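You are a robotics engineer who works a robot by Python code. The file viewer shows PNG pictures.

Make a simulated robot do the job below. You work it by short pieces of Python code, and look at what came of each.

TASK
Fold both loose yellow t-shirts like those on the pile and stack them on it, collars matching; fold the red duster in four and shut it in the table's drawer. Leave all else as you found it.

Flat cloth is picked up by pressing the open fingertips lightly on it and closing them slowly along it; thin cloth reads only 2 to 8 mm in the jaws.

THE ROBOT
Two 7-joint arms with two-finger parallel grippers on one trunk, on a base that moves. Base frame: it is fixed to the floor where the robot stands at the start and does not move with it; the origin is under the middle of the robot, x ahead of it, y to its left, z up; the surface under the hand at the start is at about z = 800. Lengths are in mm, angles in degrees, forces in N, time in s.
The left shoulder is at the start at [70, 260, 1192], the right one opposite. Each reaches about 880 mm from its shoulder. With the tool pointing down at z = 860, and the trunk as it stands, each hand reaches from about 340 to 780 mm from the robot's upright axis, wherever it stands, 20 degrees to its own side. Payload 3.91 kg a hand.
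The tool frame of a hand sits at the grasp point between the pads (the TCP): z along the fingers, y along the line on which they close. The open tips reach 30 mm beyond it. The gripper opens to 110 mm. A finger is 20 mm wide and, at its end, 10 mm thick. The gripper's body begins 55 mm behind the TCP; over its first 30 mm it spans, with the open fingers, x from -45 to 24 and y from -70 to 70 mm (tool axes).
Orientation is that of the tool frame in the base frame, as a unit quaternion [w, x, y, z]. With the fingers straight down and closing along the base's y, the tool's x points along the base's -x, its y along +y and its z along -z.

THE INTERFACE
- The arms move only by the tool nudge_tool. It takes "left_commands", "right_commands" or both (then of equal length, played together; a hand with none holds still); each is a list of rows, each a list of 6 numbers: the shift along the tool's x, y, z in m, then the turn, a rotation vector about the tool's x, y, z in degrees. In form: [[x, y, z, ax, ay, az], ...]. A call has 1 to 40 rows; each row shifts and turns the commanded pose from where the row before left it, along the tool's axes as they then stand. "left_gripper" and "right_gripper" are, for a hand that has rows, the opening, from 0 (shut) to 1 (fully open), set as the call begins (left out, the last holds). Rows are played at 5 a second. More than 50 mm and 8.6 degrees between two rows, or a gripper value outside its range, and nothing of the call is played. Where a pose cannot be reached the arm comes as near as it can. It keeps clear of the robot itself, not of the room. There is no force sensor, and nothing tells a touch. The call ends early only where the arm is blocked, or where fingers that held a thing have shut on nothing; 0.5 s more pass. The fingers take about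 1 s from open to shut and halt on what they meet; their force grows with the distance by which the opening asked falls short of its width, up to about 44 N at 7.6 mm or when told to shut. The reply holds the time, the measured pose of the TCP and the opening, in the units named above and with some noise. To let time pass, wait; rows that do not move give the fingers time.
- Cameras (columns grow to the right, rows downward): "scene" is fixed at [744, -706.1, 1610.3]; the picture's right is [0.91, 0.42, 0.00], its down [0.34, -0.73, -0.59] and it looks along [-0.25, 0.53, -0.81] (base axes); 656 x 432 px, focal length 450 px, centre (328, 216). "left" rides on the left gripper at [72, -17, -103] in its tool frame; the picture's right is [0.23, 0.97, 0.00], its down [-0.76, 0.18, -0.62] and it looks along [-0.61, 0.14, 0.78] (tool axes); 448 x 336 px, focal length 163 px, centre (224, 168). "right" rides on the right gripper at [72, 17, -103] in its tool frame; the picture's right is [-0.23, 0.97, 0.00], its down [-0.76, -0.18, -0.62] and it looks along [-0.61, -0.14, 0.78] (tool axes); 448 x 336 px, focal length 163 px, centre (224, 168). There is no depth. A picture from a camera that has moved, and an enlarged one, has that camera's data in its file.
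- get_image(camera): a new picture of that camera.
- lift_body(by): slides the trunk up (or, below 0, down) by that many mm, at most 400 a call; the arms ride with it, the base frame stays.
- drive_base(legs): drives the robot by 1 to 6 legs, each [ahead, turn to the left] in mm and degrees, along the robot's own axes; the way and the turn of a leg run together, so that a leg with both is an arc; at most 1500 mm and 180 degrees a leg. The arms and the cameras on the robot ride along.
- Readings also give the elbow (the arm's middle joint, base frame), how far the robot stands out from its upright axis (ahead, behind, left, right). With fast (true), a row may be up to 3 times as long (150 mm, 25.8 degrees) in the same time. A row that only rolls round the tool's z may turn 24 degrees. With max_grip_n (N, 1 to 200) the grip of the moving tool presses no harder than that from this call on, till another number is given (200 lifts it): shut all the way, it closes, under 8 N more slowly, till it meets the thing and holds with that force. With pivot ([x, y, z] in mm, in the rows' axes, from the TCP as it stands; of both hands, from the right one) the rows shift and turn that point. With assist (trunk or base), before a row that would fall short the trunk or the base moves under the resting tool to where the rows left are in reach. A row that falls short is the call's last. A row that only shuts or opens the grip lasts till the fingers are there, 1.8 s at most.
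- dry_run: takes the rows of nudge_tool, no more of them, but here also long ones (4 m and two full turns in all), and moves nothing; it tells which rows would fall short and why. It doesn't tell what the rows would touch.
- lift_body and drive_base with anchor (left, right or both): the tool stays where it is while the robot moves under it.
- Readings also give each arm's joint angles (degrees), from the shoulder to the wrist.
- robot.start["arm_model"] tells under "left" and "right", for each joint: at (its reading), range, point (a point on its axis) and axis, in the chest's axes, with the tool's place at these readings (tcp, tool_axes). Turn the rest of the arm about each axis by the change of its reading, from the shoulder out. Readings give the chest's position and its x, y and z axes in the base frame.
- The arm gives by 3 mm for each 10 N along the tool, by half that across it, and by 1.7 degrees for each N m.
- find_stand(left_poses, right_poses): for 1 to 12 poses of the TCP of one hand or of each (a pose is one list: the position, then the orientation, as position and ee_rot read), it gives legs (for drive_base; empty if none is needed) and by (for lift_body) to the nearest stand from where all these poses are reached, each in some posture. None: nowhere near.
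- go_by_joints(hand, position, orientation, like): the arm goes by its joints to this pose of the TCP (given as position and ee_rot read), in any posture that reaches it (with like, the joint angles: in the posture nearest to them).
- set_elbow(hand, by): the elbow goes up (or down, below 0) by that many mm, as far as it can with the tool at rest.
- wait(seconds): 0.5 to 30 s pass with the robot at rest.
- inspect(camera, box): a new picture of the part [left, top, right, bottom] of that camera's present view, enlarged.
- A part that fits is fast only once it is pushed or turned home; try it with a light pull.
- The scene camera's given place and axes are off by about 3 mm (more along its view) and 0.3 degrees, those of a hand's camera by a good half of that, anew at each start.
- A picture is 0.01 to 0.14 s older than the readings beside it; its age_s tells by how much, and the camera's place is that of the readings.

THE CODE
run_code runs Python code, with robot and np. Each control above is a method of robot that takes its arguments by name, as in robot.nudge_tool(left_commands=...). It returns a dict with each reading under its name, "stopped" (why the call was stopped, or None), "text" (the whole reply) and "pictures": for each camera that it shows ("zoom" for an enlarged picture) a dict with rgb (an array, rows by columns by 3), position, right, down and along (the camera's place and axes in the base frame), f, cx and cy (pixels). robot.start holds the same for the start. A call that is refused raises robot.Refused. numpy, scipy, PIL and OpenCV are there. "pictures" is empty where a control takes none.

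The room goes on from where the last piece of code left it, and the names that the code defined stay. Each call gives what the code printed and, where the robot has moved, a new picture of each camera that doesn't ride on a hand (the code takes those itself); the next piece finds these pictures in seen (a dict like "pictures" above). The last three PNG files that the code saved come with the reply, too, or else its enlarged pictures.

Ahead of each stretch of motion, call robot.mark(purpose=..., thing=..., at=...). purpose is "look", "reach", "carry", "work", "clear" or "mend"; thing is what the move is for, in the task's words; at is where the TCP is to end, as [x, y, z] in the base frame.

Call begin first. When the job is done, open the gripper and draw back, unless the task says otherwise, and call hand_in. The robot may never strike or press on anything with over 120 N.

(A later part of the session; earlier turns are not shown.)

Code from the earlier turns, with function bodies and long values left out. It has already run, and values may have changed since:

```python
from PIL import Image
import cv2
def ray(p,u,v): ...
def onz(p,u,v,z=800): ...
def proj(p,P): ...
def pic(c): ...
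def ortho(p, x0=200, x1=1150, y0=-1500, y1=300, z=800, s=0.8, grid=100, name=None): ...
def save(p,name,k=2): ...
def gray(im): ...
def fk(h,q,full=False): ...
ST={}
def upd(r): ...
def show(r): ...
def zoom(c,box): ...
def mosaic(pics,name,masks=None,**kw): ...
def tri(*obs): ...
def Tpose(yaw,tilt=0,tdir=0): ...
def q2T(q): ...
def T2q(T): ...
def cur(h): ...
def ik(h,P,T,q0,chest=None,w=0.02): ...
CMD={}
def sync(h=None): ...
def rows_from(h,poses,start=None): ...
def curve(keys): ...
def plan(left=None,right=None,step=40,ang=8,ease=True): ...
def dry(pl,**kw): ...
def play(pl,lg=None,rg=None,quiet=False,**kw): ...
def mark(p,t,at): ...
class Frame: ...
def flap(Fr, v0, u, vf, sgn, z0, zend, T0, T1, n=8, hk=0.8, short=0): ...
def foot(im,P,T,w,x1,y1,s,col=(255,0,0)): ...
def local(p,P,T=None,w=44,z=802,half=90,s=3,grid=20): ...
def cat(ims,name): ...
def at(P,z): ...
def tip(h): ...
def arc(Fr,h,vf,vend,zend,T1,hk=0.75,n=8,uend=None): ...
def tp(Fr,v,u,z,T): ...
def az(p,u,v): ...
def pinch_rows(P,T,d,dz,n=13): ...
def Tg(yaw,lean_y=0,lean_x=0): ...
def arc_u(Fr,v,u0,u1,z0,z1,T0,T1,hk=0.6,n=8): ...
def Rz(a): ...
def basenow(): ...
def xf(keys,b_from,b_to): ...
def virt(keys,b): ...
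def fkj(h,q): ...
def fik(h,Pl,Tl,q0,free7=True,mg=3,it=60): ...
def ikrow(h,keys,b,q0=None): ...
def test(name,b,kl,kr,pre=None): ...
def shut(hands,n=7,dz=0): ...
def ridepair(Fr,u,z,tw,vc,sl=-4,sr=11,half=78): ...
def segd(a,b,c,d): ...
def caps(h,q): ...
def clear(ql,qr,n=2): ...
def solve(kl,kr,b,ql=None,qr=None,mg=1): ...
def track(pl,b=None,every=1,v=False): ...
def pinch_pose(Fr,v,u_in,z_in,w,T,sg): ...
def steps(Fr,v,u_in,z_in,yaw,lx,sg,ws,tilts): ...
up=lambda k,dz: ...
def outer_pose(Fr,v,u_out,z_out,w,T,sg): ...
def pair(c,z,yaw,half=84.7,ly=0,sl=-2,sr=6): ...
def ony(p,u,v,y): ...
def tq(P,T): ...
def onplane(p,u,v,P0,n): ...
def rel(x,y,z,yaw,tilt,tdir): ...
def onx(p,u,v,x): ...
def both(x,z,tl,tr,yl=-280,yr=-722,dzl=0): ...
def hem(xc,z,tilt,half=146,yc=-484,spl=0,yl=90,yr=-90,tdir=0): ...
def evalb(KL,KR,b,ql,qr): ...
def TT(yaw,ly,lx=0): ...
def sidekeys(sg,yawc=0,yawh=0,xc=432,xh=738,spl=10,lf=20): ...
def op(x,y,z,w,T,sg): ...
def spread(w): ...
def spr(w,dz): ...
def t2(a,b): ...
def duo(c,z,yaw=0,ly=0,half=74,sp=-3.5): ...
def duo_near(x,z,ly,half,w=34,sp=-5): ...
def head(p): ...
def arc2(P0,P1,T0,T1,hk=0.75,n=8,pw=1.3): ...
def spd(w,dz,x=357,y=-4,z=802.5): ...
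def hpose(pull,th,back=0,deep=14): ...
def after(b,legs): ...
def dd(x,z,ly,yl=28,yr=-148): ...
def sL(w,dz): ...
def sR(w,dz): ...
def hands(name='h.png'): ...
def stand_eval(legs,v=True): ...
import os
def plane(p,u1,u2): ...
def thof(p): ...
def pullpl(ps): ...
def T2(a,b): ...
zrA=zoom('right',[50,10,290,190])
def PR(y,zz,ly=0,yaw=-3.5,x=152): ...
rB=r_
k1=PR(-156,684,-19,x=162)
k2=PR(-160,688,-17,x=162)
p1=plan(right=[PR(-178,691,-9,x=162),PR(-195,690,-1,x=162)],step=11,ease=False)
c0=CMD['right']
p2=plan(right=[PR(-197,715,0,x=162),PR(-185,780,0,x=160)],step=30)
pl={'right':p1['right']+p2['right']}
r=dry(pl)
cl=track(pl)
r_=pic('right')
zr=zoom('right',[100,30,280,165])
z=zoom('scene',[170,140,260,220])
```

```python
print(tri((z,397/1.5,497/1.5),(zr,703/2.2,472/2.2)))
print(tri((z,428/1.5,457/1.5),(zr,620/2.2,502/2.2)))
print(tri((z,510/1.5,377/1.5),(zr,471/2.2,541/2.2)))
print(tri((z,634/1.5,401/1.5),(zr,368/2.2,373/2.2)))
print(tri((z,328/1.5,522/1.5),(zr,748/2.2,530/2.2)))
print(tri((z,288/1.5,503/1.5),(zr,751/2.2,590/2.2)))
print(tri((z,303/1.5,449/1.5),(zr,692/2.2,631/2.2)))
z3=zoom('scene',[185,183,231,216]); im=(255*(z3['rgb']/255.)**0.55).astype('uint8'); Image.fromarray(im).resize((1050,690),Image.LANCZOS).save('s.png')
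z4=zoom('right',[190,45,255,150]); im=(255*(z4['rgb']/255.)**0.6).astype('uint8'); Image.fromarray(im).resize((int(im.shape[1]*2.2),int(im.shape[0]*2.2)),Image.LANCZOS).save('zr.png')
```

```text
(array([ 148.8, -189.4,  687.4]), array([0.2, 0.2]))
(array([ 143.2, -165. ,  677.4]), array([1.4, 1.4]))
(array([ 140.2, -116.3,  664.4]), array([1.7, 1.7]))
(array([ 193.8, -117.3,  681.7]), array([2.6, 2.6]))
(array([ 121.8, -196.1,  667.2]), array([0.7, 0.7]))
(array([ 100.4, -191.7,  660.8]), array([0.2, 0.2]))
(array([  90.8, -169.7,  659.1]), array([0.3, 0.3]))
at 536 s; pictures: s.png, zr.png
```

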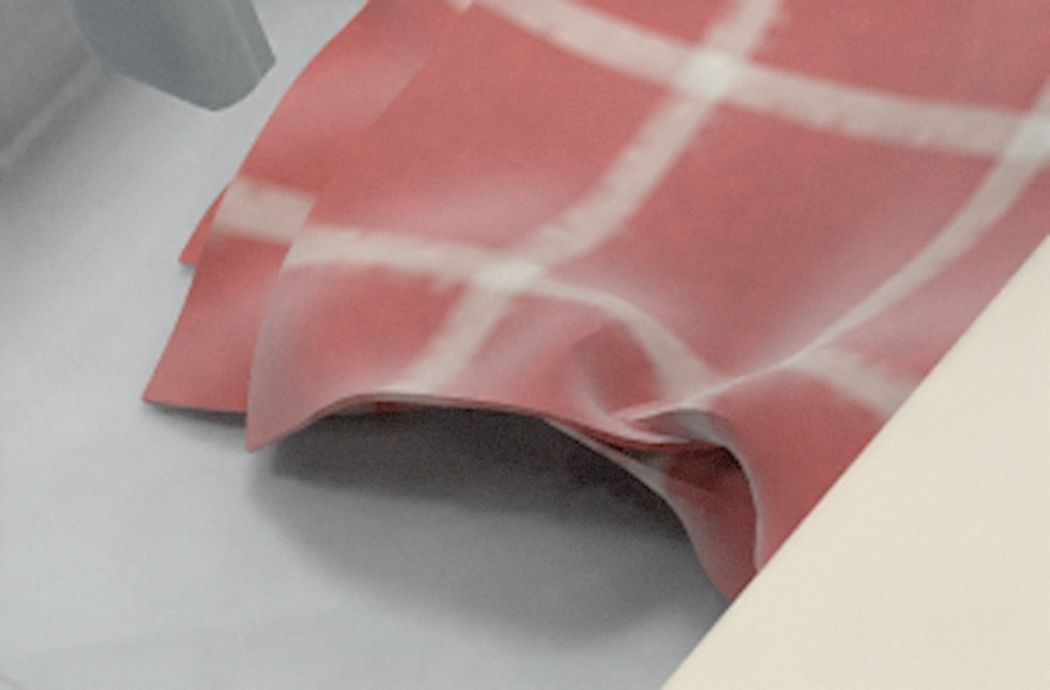

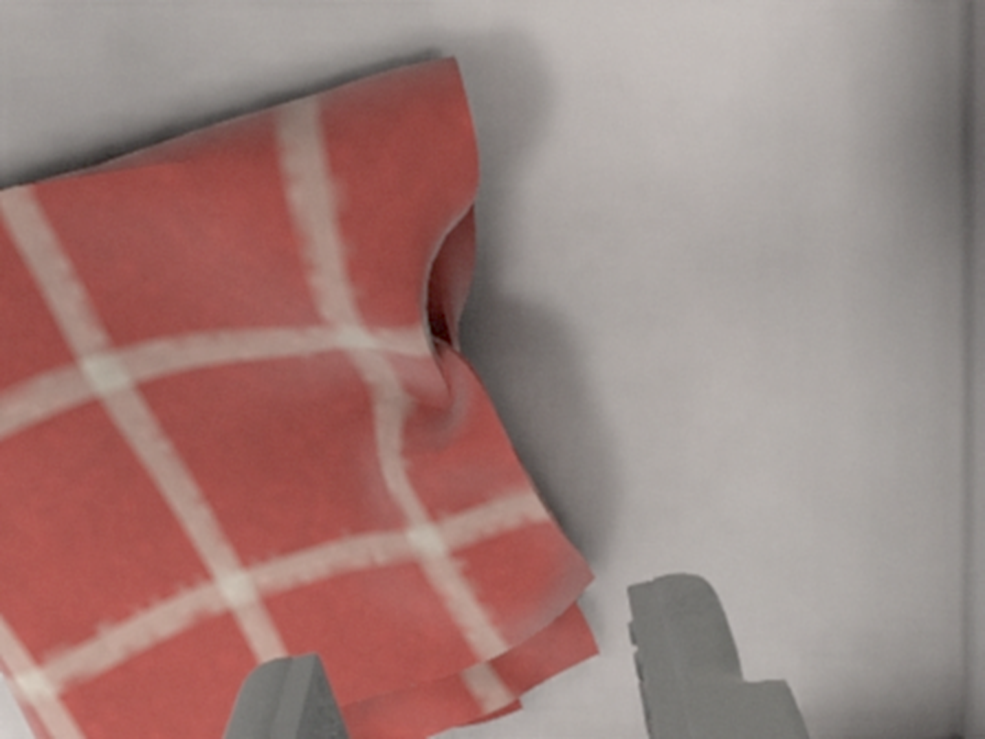

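```python
def PV(x,y,zz): return tq((x,y,zz),Tg(-3.5,0,2))
p1=plan(right=[PV(162,-166,730),PV(164,-165,708)],step=28,ease=False)['right']
pl={'right':p1+[PV(164,-169,696),PV(164,-173,686),PV(164,-174,680),PV(164,-174,680)]}
r=dry(pl); cl=track(pl)
if 'short' not in r['text'] and cl>15:
    mark('work','red duster: pat flat',pl['right'][-1][0]); play(pl,rg=14)
zr=zoom('right',[90,30,300,190]); save(zr,'zr.png',2.2)
z=zoom('scene',[170,140,260,220]); save(z,'s.png',1.5)
```

```text
dry 7 rows: every row is in reach
clearance [86, 80, 80, 82, 84, 85, 85]
t 537.8 rows 7
  right [ 162.6 -173.9  710.4] err [-0.4  0.   0.4] rot 0.2 w 14.3 q [73, 3, -124, 62, -51, -2, -37] el [15.0, -296.0, 1122.0]
  chest [-333.9, 56.9, 1251.5]
at 538 s; pictures: scene, zr.png, s.png
```

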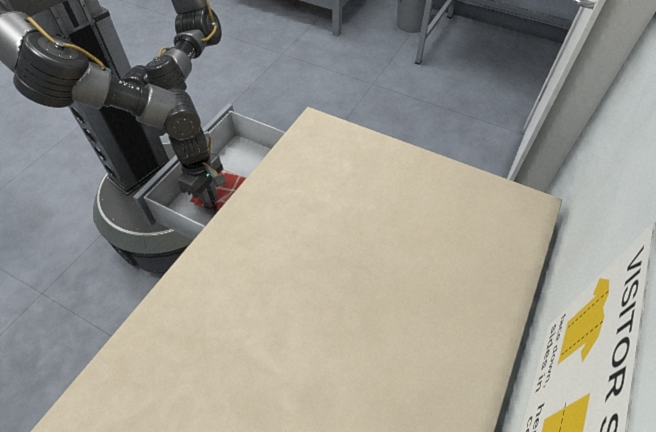

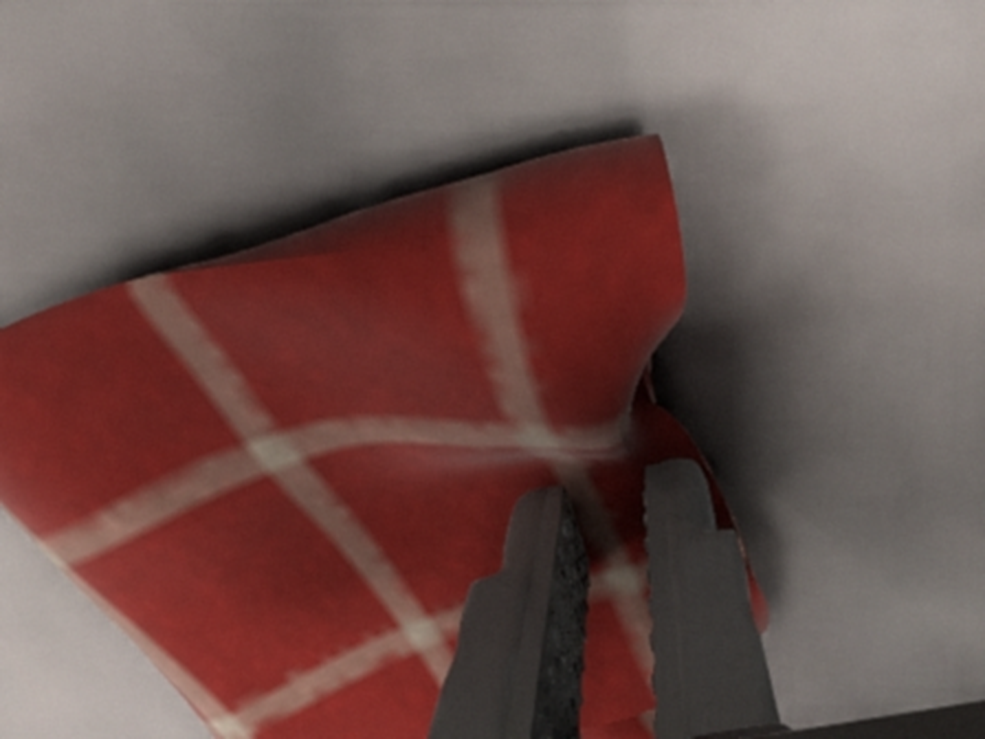

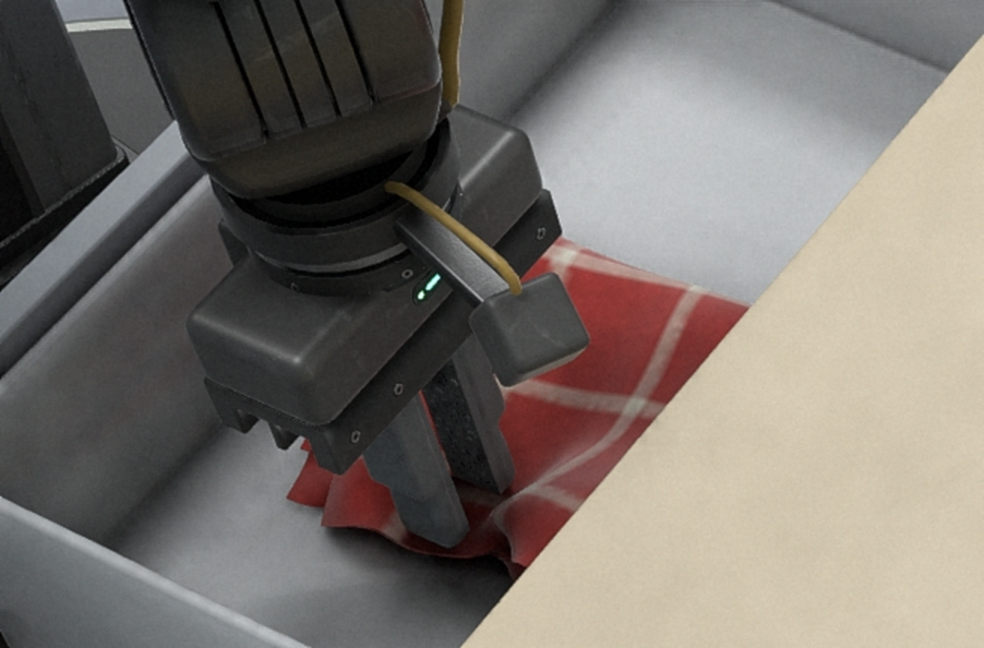

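```python
for zz in (675,671,667):
    play({'right':[PV(164,-174,zz)]}); e=(cur('right')[0]-CMD['right'][0])[2]
    if e>1.3: break
zr=zoom('right',[90,30,300,190]); save(zr,'zr.png',2.2)
z=zoom('scene',[170,140,260,220]); save(z,'s.png',1.5)
```

```text
t 538.5 rows 1
  right [ 163.5 -173.8  708. ] err [0.5 0.1 3. ] rot 0.2 w 14.3 q [72, 3, -124, 61, -50, -2, -37] el [14.9, -294.0, 1120.0]
  chest [-334.6, 57.1, 1251.6]
at 539 s; pictures: scene, zr.png, s.png
```

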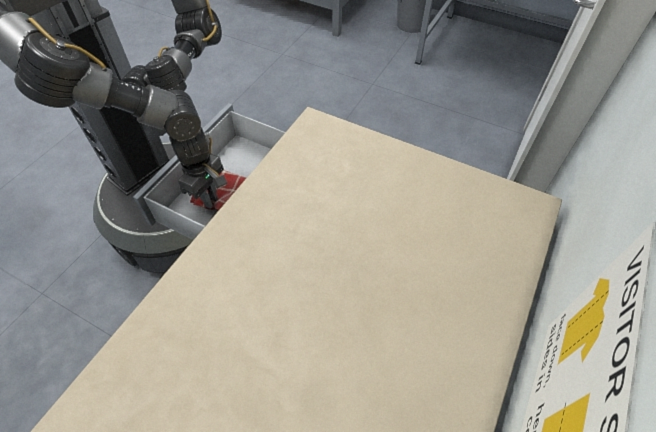

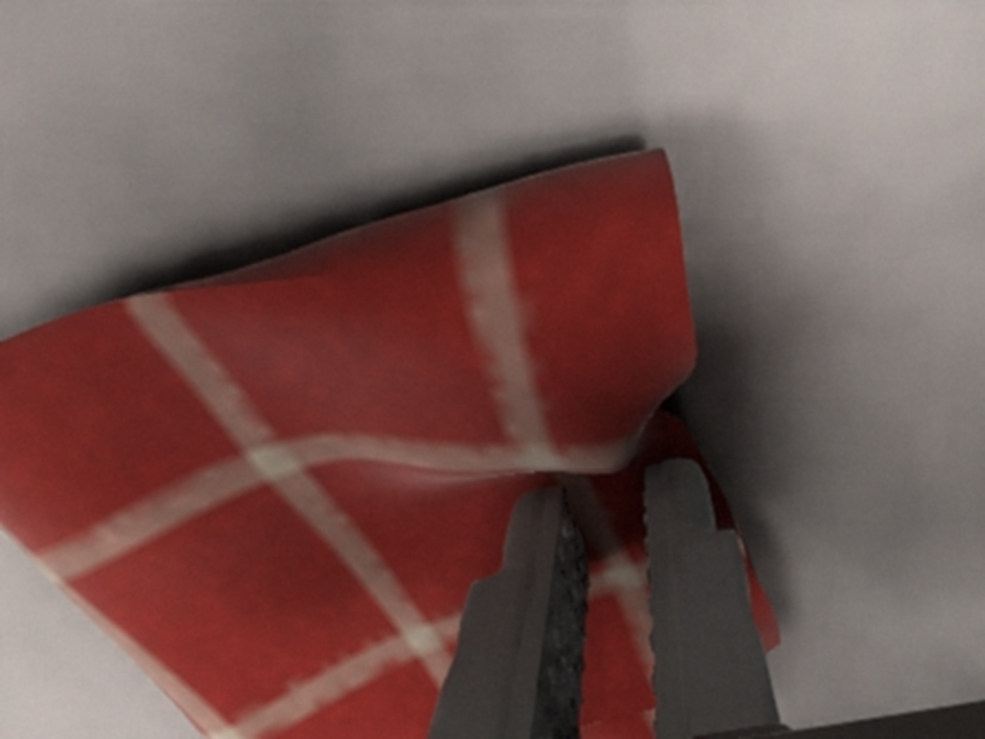

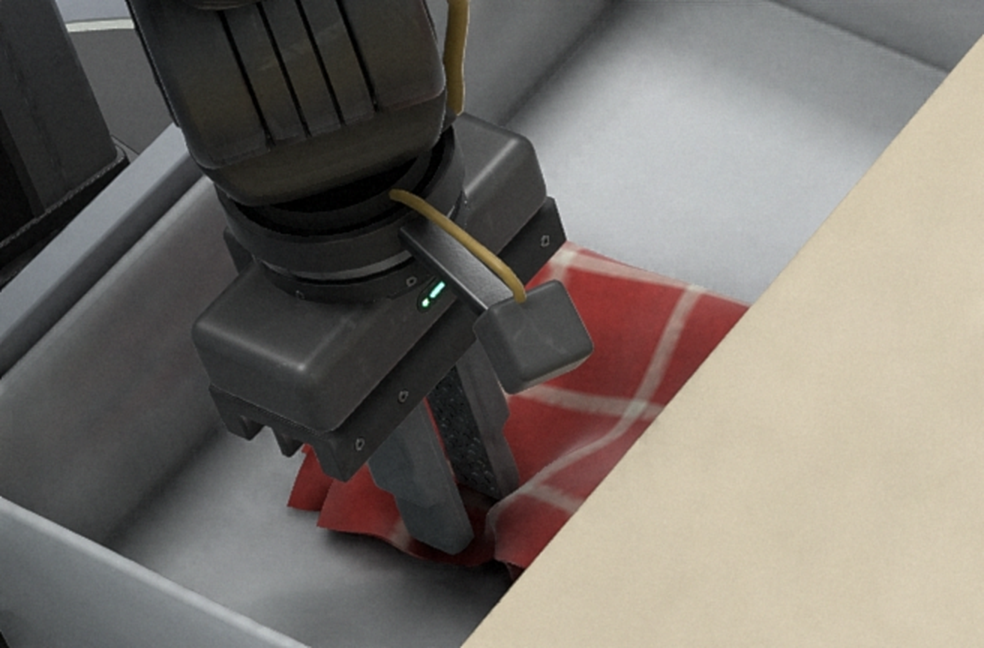

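```python
k=tq((168,-180,745),Tg(-3.5,0,6))
pl=plan(right=[PV(164,-175,695),k],step=25); mark('clear','red duster',k[0]); play(pl)
zr=zoom('right',[100,20,290,165]); save(zr,'zr.png',2.2)
z=zoom('scene',[170,140,260,220]); save(z,'s.png',1.5)
ortho(zr,x0=40,x1=280,y0=-280,y1=20,z=686,s=3,grid=20,name='o.png')
```

```text
t 539.8 rows 4
  right [ 165.4 -180.   776.3] err [ 0.5 -0.2  1.5] rot 0.2 w 14.3 q [80, 9, -120, 78, -54, -9, -30] el [18.0, -335.0, 1170.0]
  chest [-333.9, 56.9, 1251.5]
at 540 s; pictures: scene, zr.png, s.png, o.png
```

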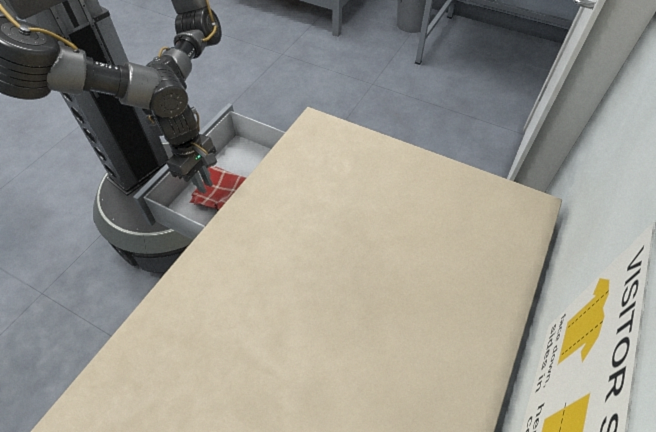

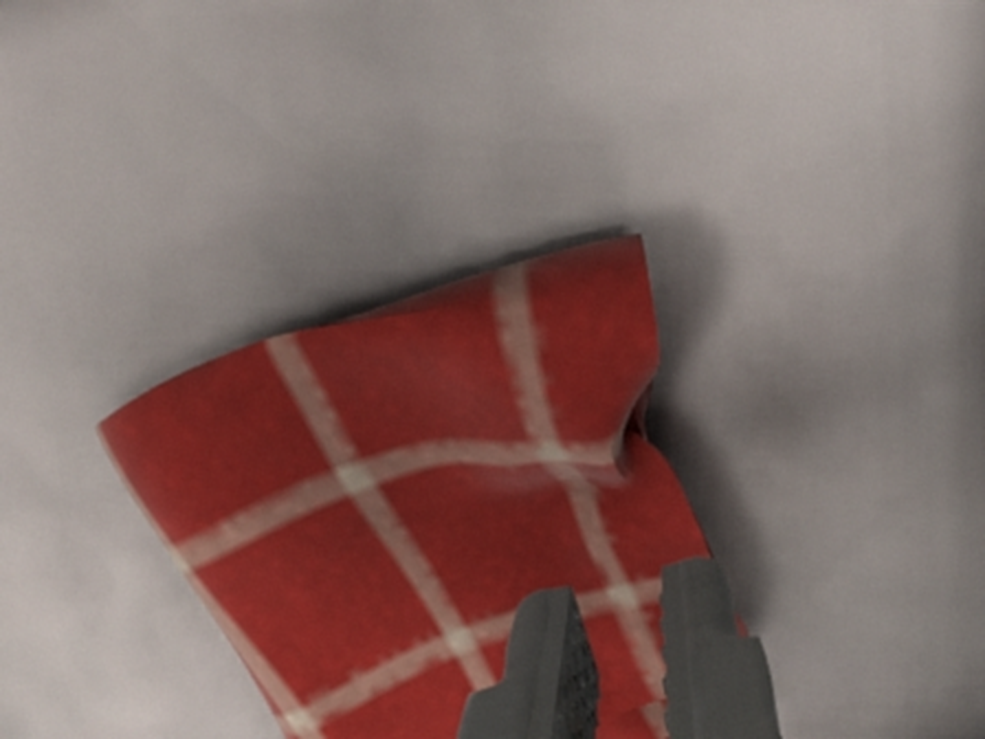

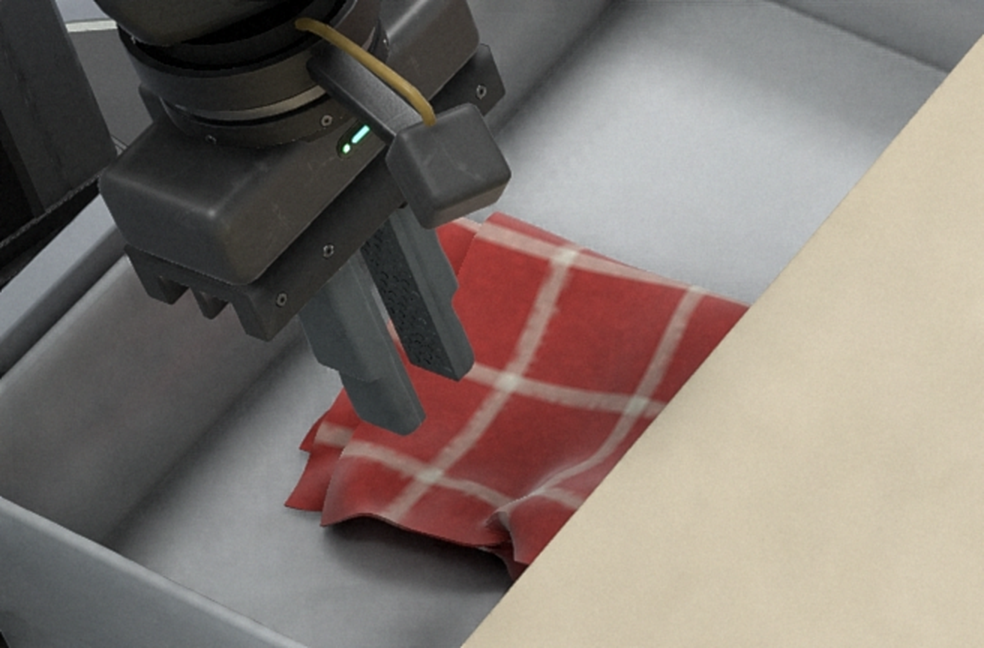

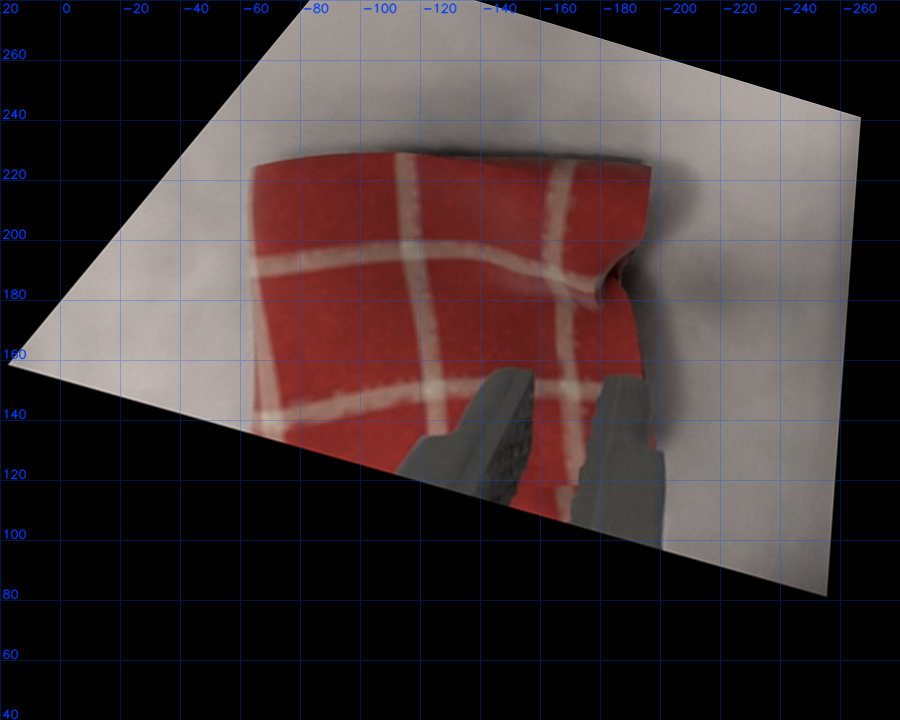

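```python
print(tri((z,541/1.5,492/1.5),(zr,552/2.2,455/2.2)))
print(tri((z,637/1.5,405/1.5),(zr,352/2.2,477/2.2)))
print(tri((z,512/1.5,381/1.5),(zr,459/2.2,640/2.2)))
print(tri((z,430/1.5,474/1.5),(zr,622/2.2,597/2.2)))
print(tri((z,497/1.5,517/1.5),(zr,612/2.2,457/2.2)))
print(tri((z,695/1.5,293/1.5),(zr,187/2.2,553/2.2)))
```

```text
(array([ 186.8, -164.5,  681.9]), array([1., 1.]))
(array([ 195.3, -117.7,  681.4]), array([3., 3.]))
(array([ 140.8, -116.6,  662.7]), array([1.6, 1.6]))
(array([ 144. , -167.9,  672. ]), array([0.9, 0.9]))
(array([ 181.6, -179.1,  683.3]), array([2.3, 2.3]))
(array([193.3, -76.3, 694.1]), array([2.8, 2.8]))
at 540 s; pictures: none, as the robot has not moved
```

```python
P,T=cur('right'); w=ST['right_grip_width']
I=np.array(Image.fromarray(z['rgb']).resize((1968,1296),Image.LANCZOS)); I2=np.array(Image.fromarray(zr['rgb']).resize((1344,1008),Image.LANCZOS))
for sx in (-10,10):
  for sy in (-w/2-10,-w/2,w/2,w/2+10):
    Q=P+T@np.array([sx,sy,30]); u=proj(z,Q)*3; cv2.circle(I,(int(u[0]),int(u[1])),4,(255,255,0),-1)
    u=proj(zr,Q)*3; cv2.circle(I2,(int(u[0]),int(u[1])),4,(255,255,0),-1)
Image.fromarray(np.hstack([I[600:1000,650:1050],I2[608:1008,600:1100]])).resize((1800,800)).save('s.png')
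```

```text
at 540 s; pictures: s.png
```

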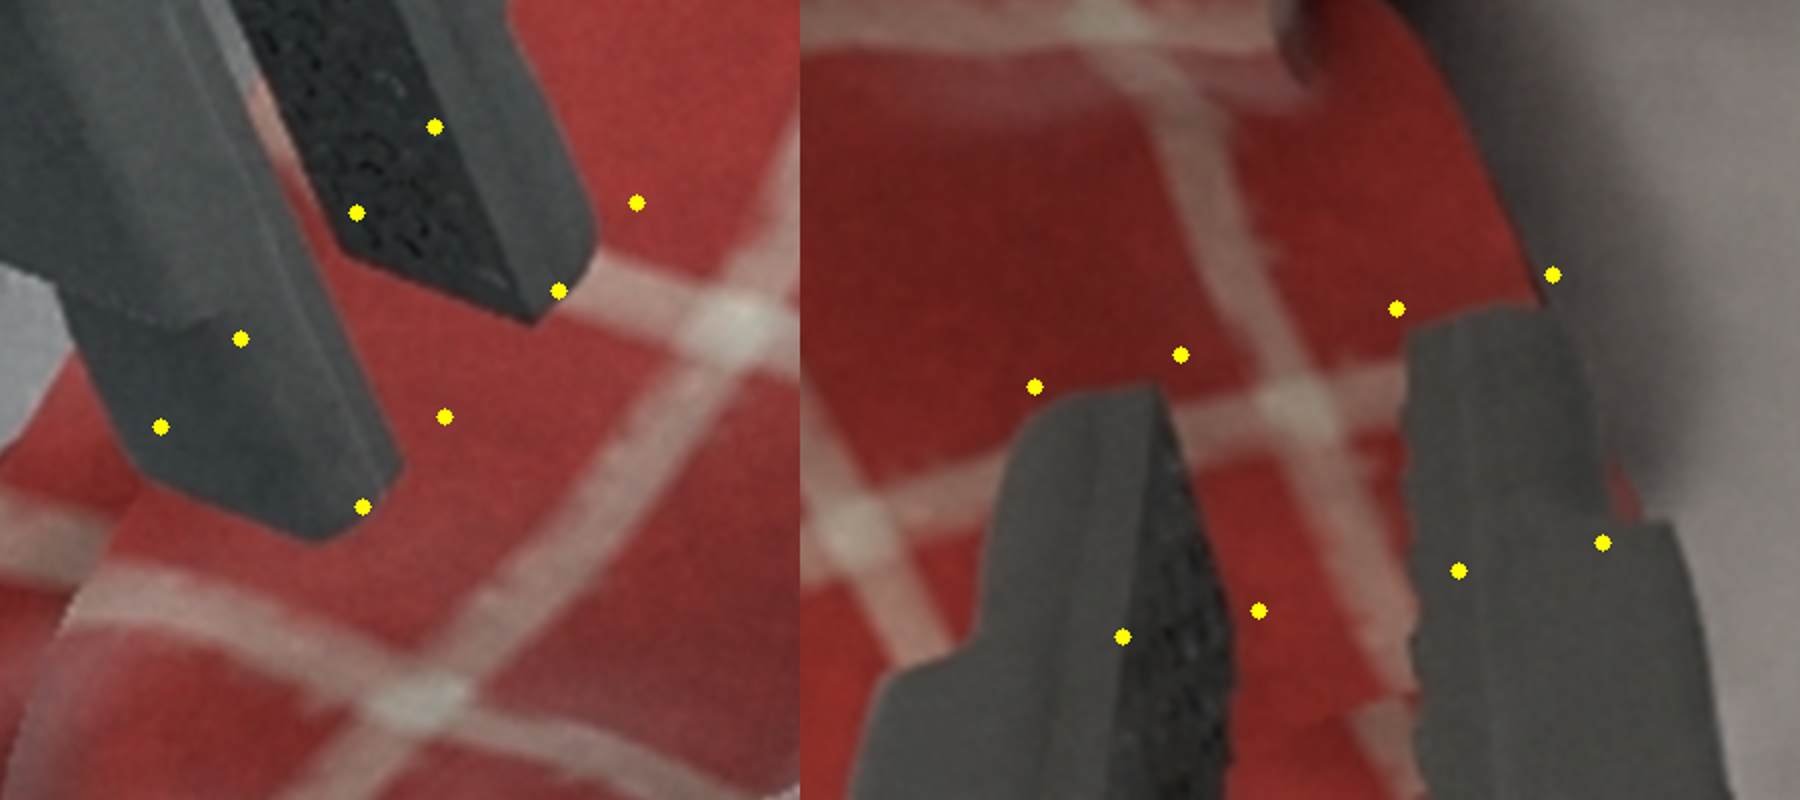

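```python
ds=np.array([30,-40])/6; dr=np.array([10,-25])/6
def T3(a,b): return tri((z,a[0]/1.5+ds[0],a[1]/1.5+ds[1]),(zr,b[0]/2.2+dr[0],b[1]/2.2+dr[1]))
for a,b in (((541,492),(552,455)),((637,405),(352,477)),((512,381),(459,640)),((430,474),(622,597)),((497,517),(612,457)),((695,293),(187,553)),((570,252),(297,720))): print(T3(a,b))
```

```text
(array([ 191.3, -166.5,  691.2]), array([0.6, 0.6]))
(array([ 198.8, -119.9,  688.2]), array([0.5, 0.5]))
(array([ 150.6, -124. ,  680. ]), array([0.2, 0.2]))
(array([ 151.7, -171.4,  685.3]), array([0.2, 0.2]))
(array([ 186.1, -180.8,  692.6]), array([1., 1.]))
(array([195.1, -76.1, 695.8]), array([0.1, 0.1]))
(array([145.1, -75.7, 691.8]), array([0.4, 0.4]))
at 540 s; pictures: none, as the robot has not moved
```

```python
keys=[tq((165,-185,815),Tg(-4,0,4)),tq((150,-240,885),Tg(-8,0,2)),tq((120,-330,915),Tg(-14,0,0))]
pl=plan(right=keys,step=40); r=dry(pl); cl=track(pl)
assert 'short' not in r['text'] and cl>15
mark('clear','red duster',keys[-1][0]); play(pl,rg=80)
r_=pic('right'); zr=zoom('right',[40,20,260,185]); save(zr,'zr.png',2)
ps=[230,218,203,185,163,140,117,94,72,52,35,21,11,4]
pl=pullpl(ps); r=dry(pl); cl=track(pl)
assert 'short' not in r['text'] and cl>15
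mark('work',"the table's drawer: push shut",hpose(0,48)[0]); play(pl)
l,r_=hands()
```

```text
dry 8 rows: every row is in reach
clearance [92, 110, 117, 134, 156, 181, 207, 220]
t 541.9 rows 8
  right [ 120.2 -330.3  945.8] err [ 0.2 -0.3  0.8] rot 0.4 w 79.4 q [99, 32, -115, 98, -70, 5, -26] el [-54.0, -469.0, 1292.0]
  chest [-333.9, 57.0, 1252.3]
dry 14 rows: every row is in reach
clearance [214, 208, 201, 195, 189, 185, 182, 179, 177, 176, 174, 173, 173, 172]
t 545.1 rows 14
  left [226.7 -73.5 722.2] err [-7.1  1.5  0.5] rot 0.9 w 11.6 q [59, -5, -113, 62, -39, -63, 65] el [88.0, 157.0, 1049.0]
  chest [-337.3, 57.6, 1252.1]
at 545 s; pictures: scene, zr.png, h.png
```

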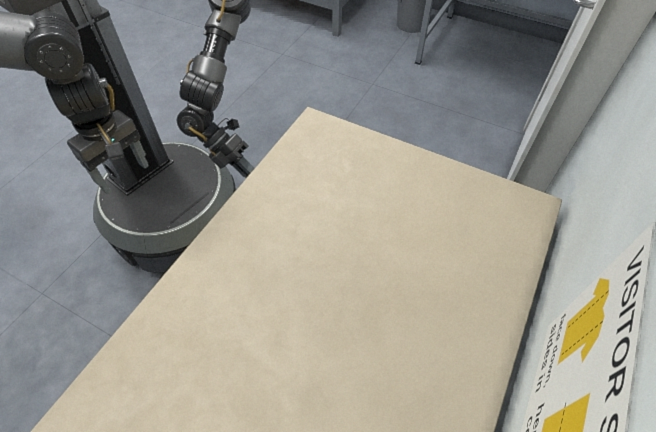

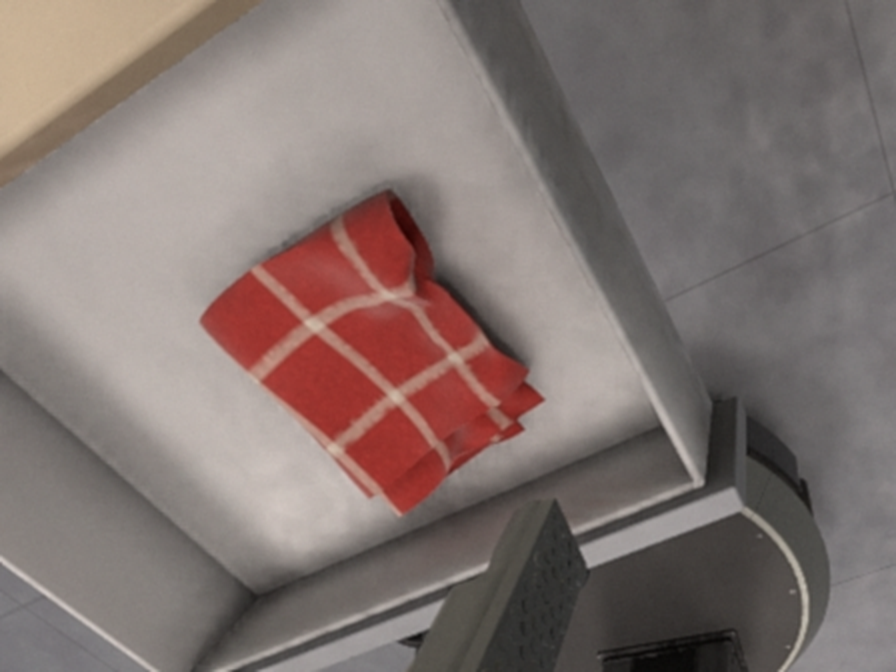

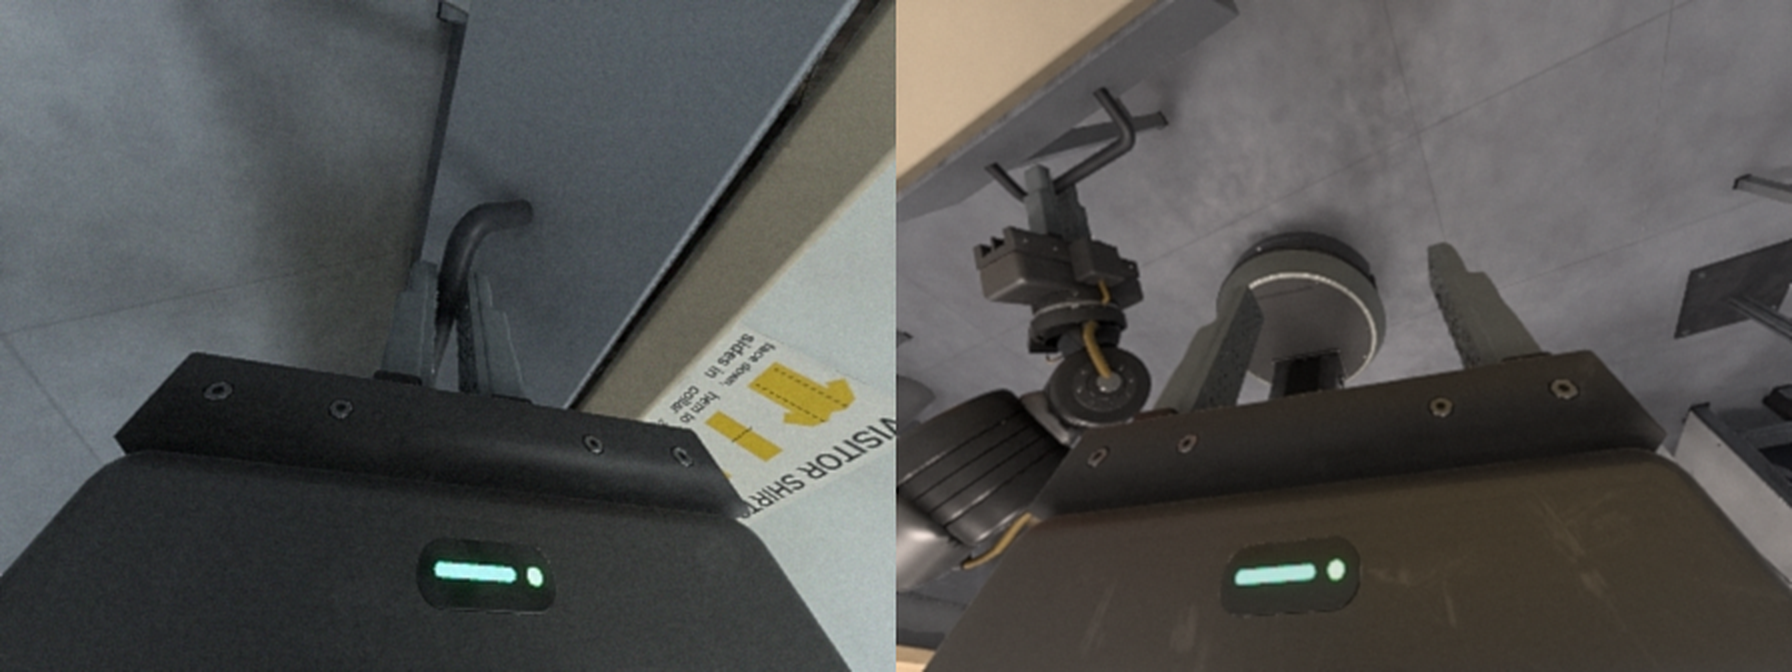

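```python
play(pullpl([-2,-7,-11]))
l,r_=hands()
```

```text
t 546.0 rows 3
  left [238.6 -74.3 722.2] err [-10.1   1.6   0.5] rot 1.0 w 11.6 q [60, -5, -114, 59, -37, -60, 64] el [88.0, 154.0, 1051.0]
  chest [-338.8, 57.8, 1252.1]
at 546 s; pictures: scene, h.png
```

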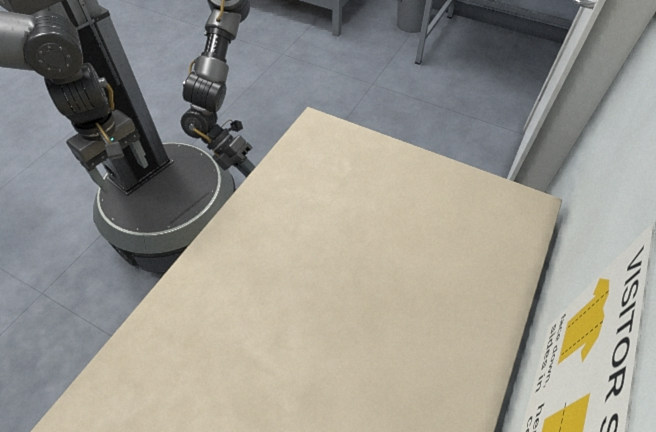

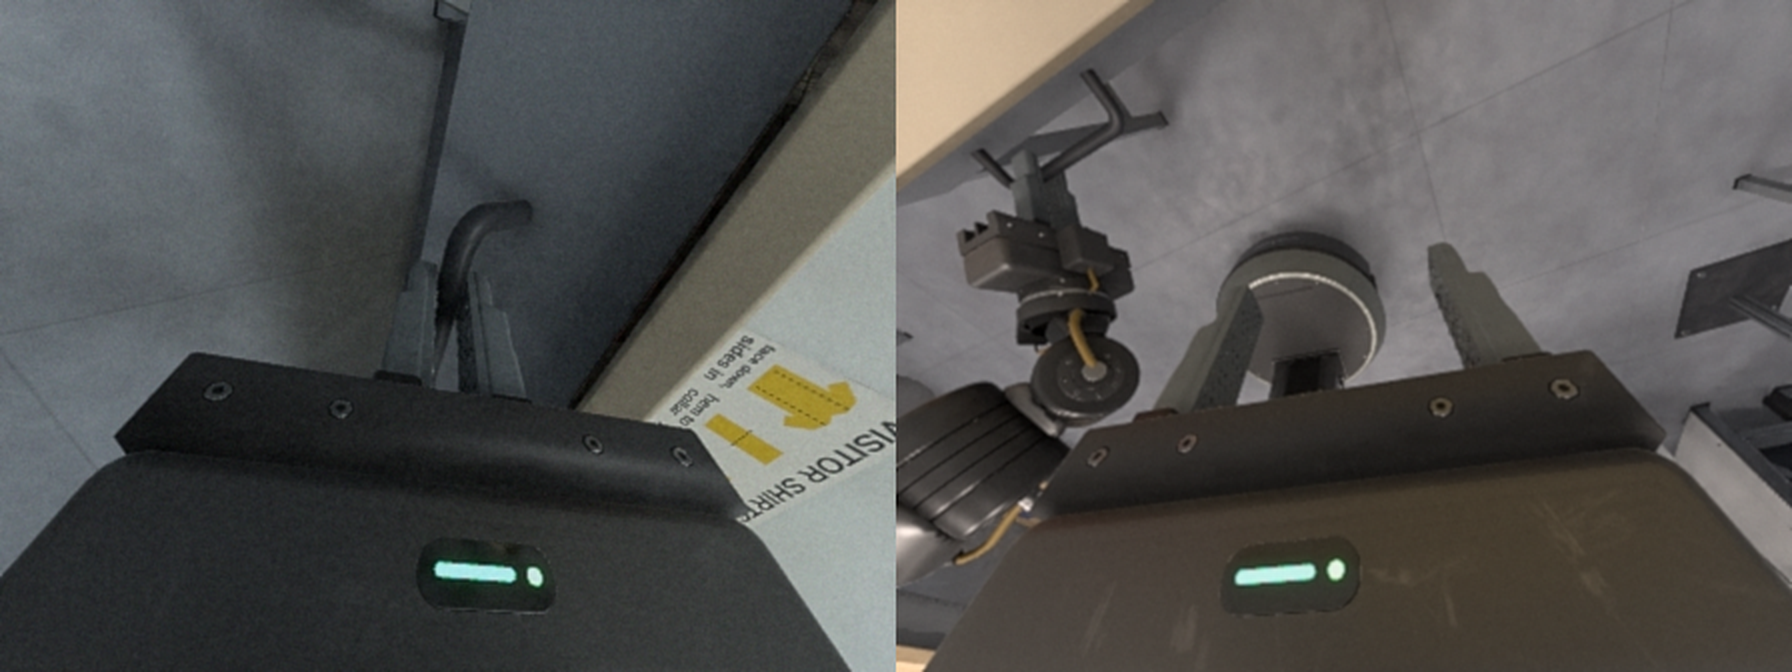

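```python
kend=tq((130,40,860),Tpose(75,30,-8))
mark('clear',"the table's drawer",kend[0])
play({'left':[hpose(-4,48),hpose(0,48)]},quiet=True)
play({'left':[hpose(0,48),hpose(0,48),hpose(0,48,6),hpose(0,48,22),hpose(0,48,48)]},lg=30)
l0=pic('left'); zl2=zoom('left',[140,70,300,190]); save(zl2,'zl.png',2)
pl=plan(left=[tq((185,-45,795),Tpose(85,43,-4)),kend],step=40); r=dry(pl); cl=track(pl)
if 'short' not in r['text'] and cl>15: play(pl,lg=80)
l,r_=hands()
s=pic('scene'); save(s,'s.png',1.5)
```

```text
t 548.3 rows 5
  left [203.3 -72.3 754.3] err [1.2 0.8 0.5] rot 0.3 w 29.7 q [58, -2, -106, 72, -48, -72, 69] el [94.0, 174.0, 1048.0]
  chest [-335.3, 56.4, 1252.8]
dry 7 rows: every row is in reach
clearance [166, 171, 185, 198, 214, 233, 244]
t 550.8 rows 7
  left [115.6  42.3 885.8] err [ 0.5  0.2 -0.2] rot 0.4 w 79.7 q [96, -6, -132, 122, -72, -39, 130] el [145.0, 141.0, 1272.0]
  chest [-335.1, 55.9, 1253.0]
at 551 s; pictures: scene, zl.png, h.png, s.png
```

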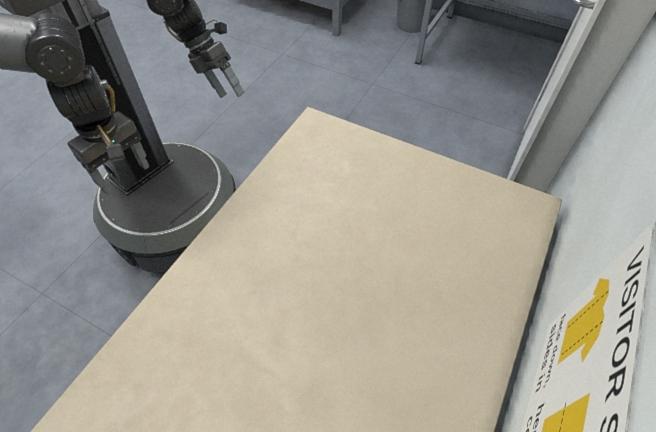

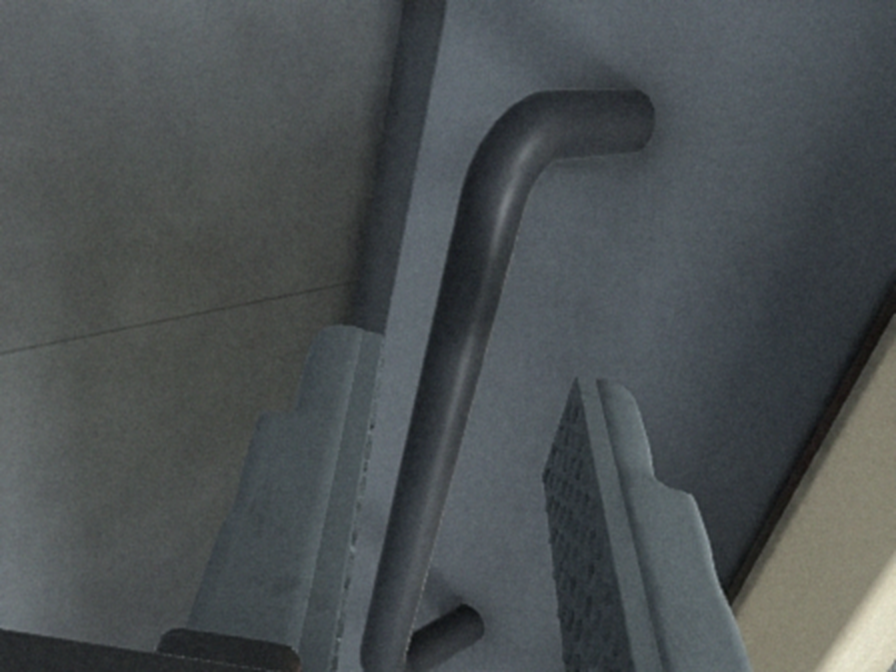

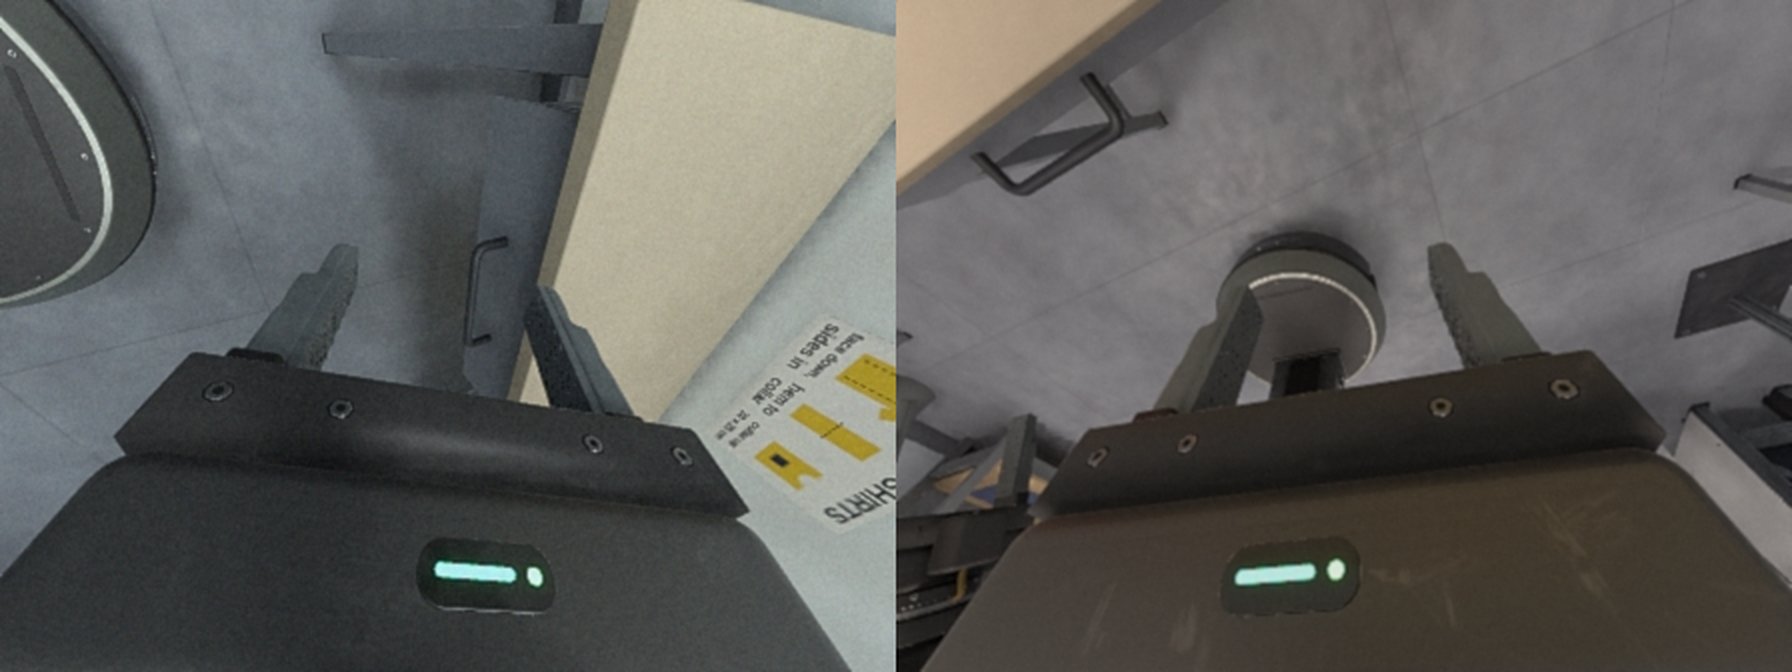

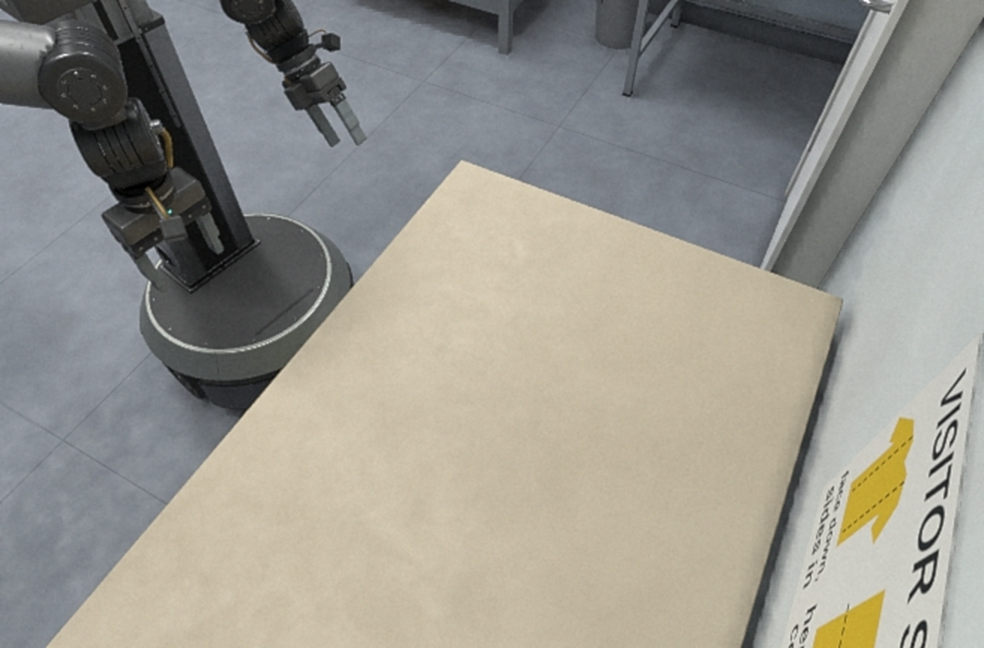

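```python
print('post now',onz(zl2,636/2,120/2,711),'before (291.2,-43.8)')
for n,p in (('left',l),('right',r_),('scene',s)):
    P=np.array([510,-1035,886.]); print(n,proj(p,P),(P-p['position'])@np.array(p['along']))
import glob
print(sorted(glob.glob('*.png'),key=os.path.getmtime)[-30:])
```

```text
post now [291.32809703 -43.37581862 711.        ] before (291.2,-43.8)
left [281.47886172 274.36385216] 998.56407
right [-72.64350782 546.04665633] -244.31949999999992
scene [ -9.21652821 782.28712868] 467.6984
['right.png', 'scene.png', 'b.png', 'c.png', 'z1.png', 'z2.png', 'sw.png', 'a.png', 'l.png', 'o0.png', 'o2.png', 'o3.png', 'r.png', 'z.png', 'o1.png', 'zD1.png', 'zD3.png', 'zD4.png', 'zr0.png', 'raw0.png', 'raw.png', 'zs.png', 'loc.png', 'm.png', 'floor.png', 'o.png', 'zr.png', 'zl.png', 'h.png', 's.png']
at 551 s; pictures: none, as the robot has not moved
```

Request:
hand_in()

```text
Handed in.
```

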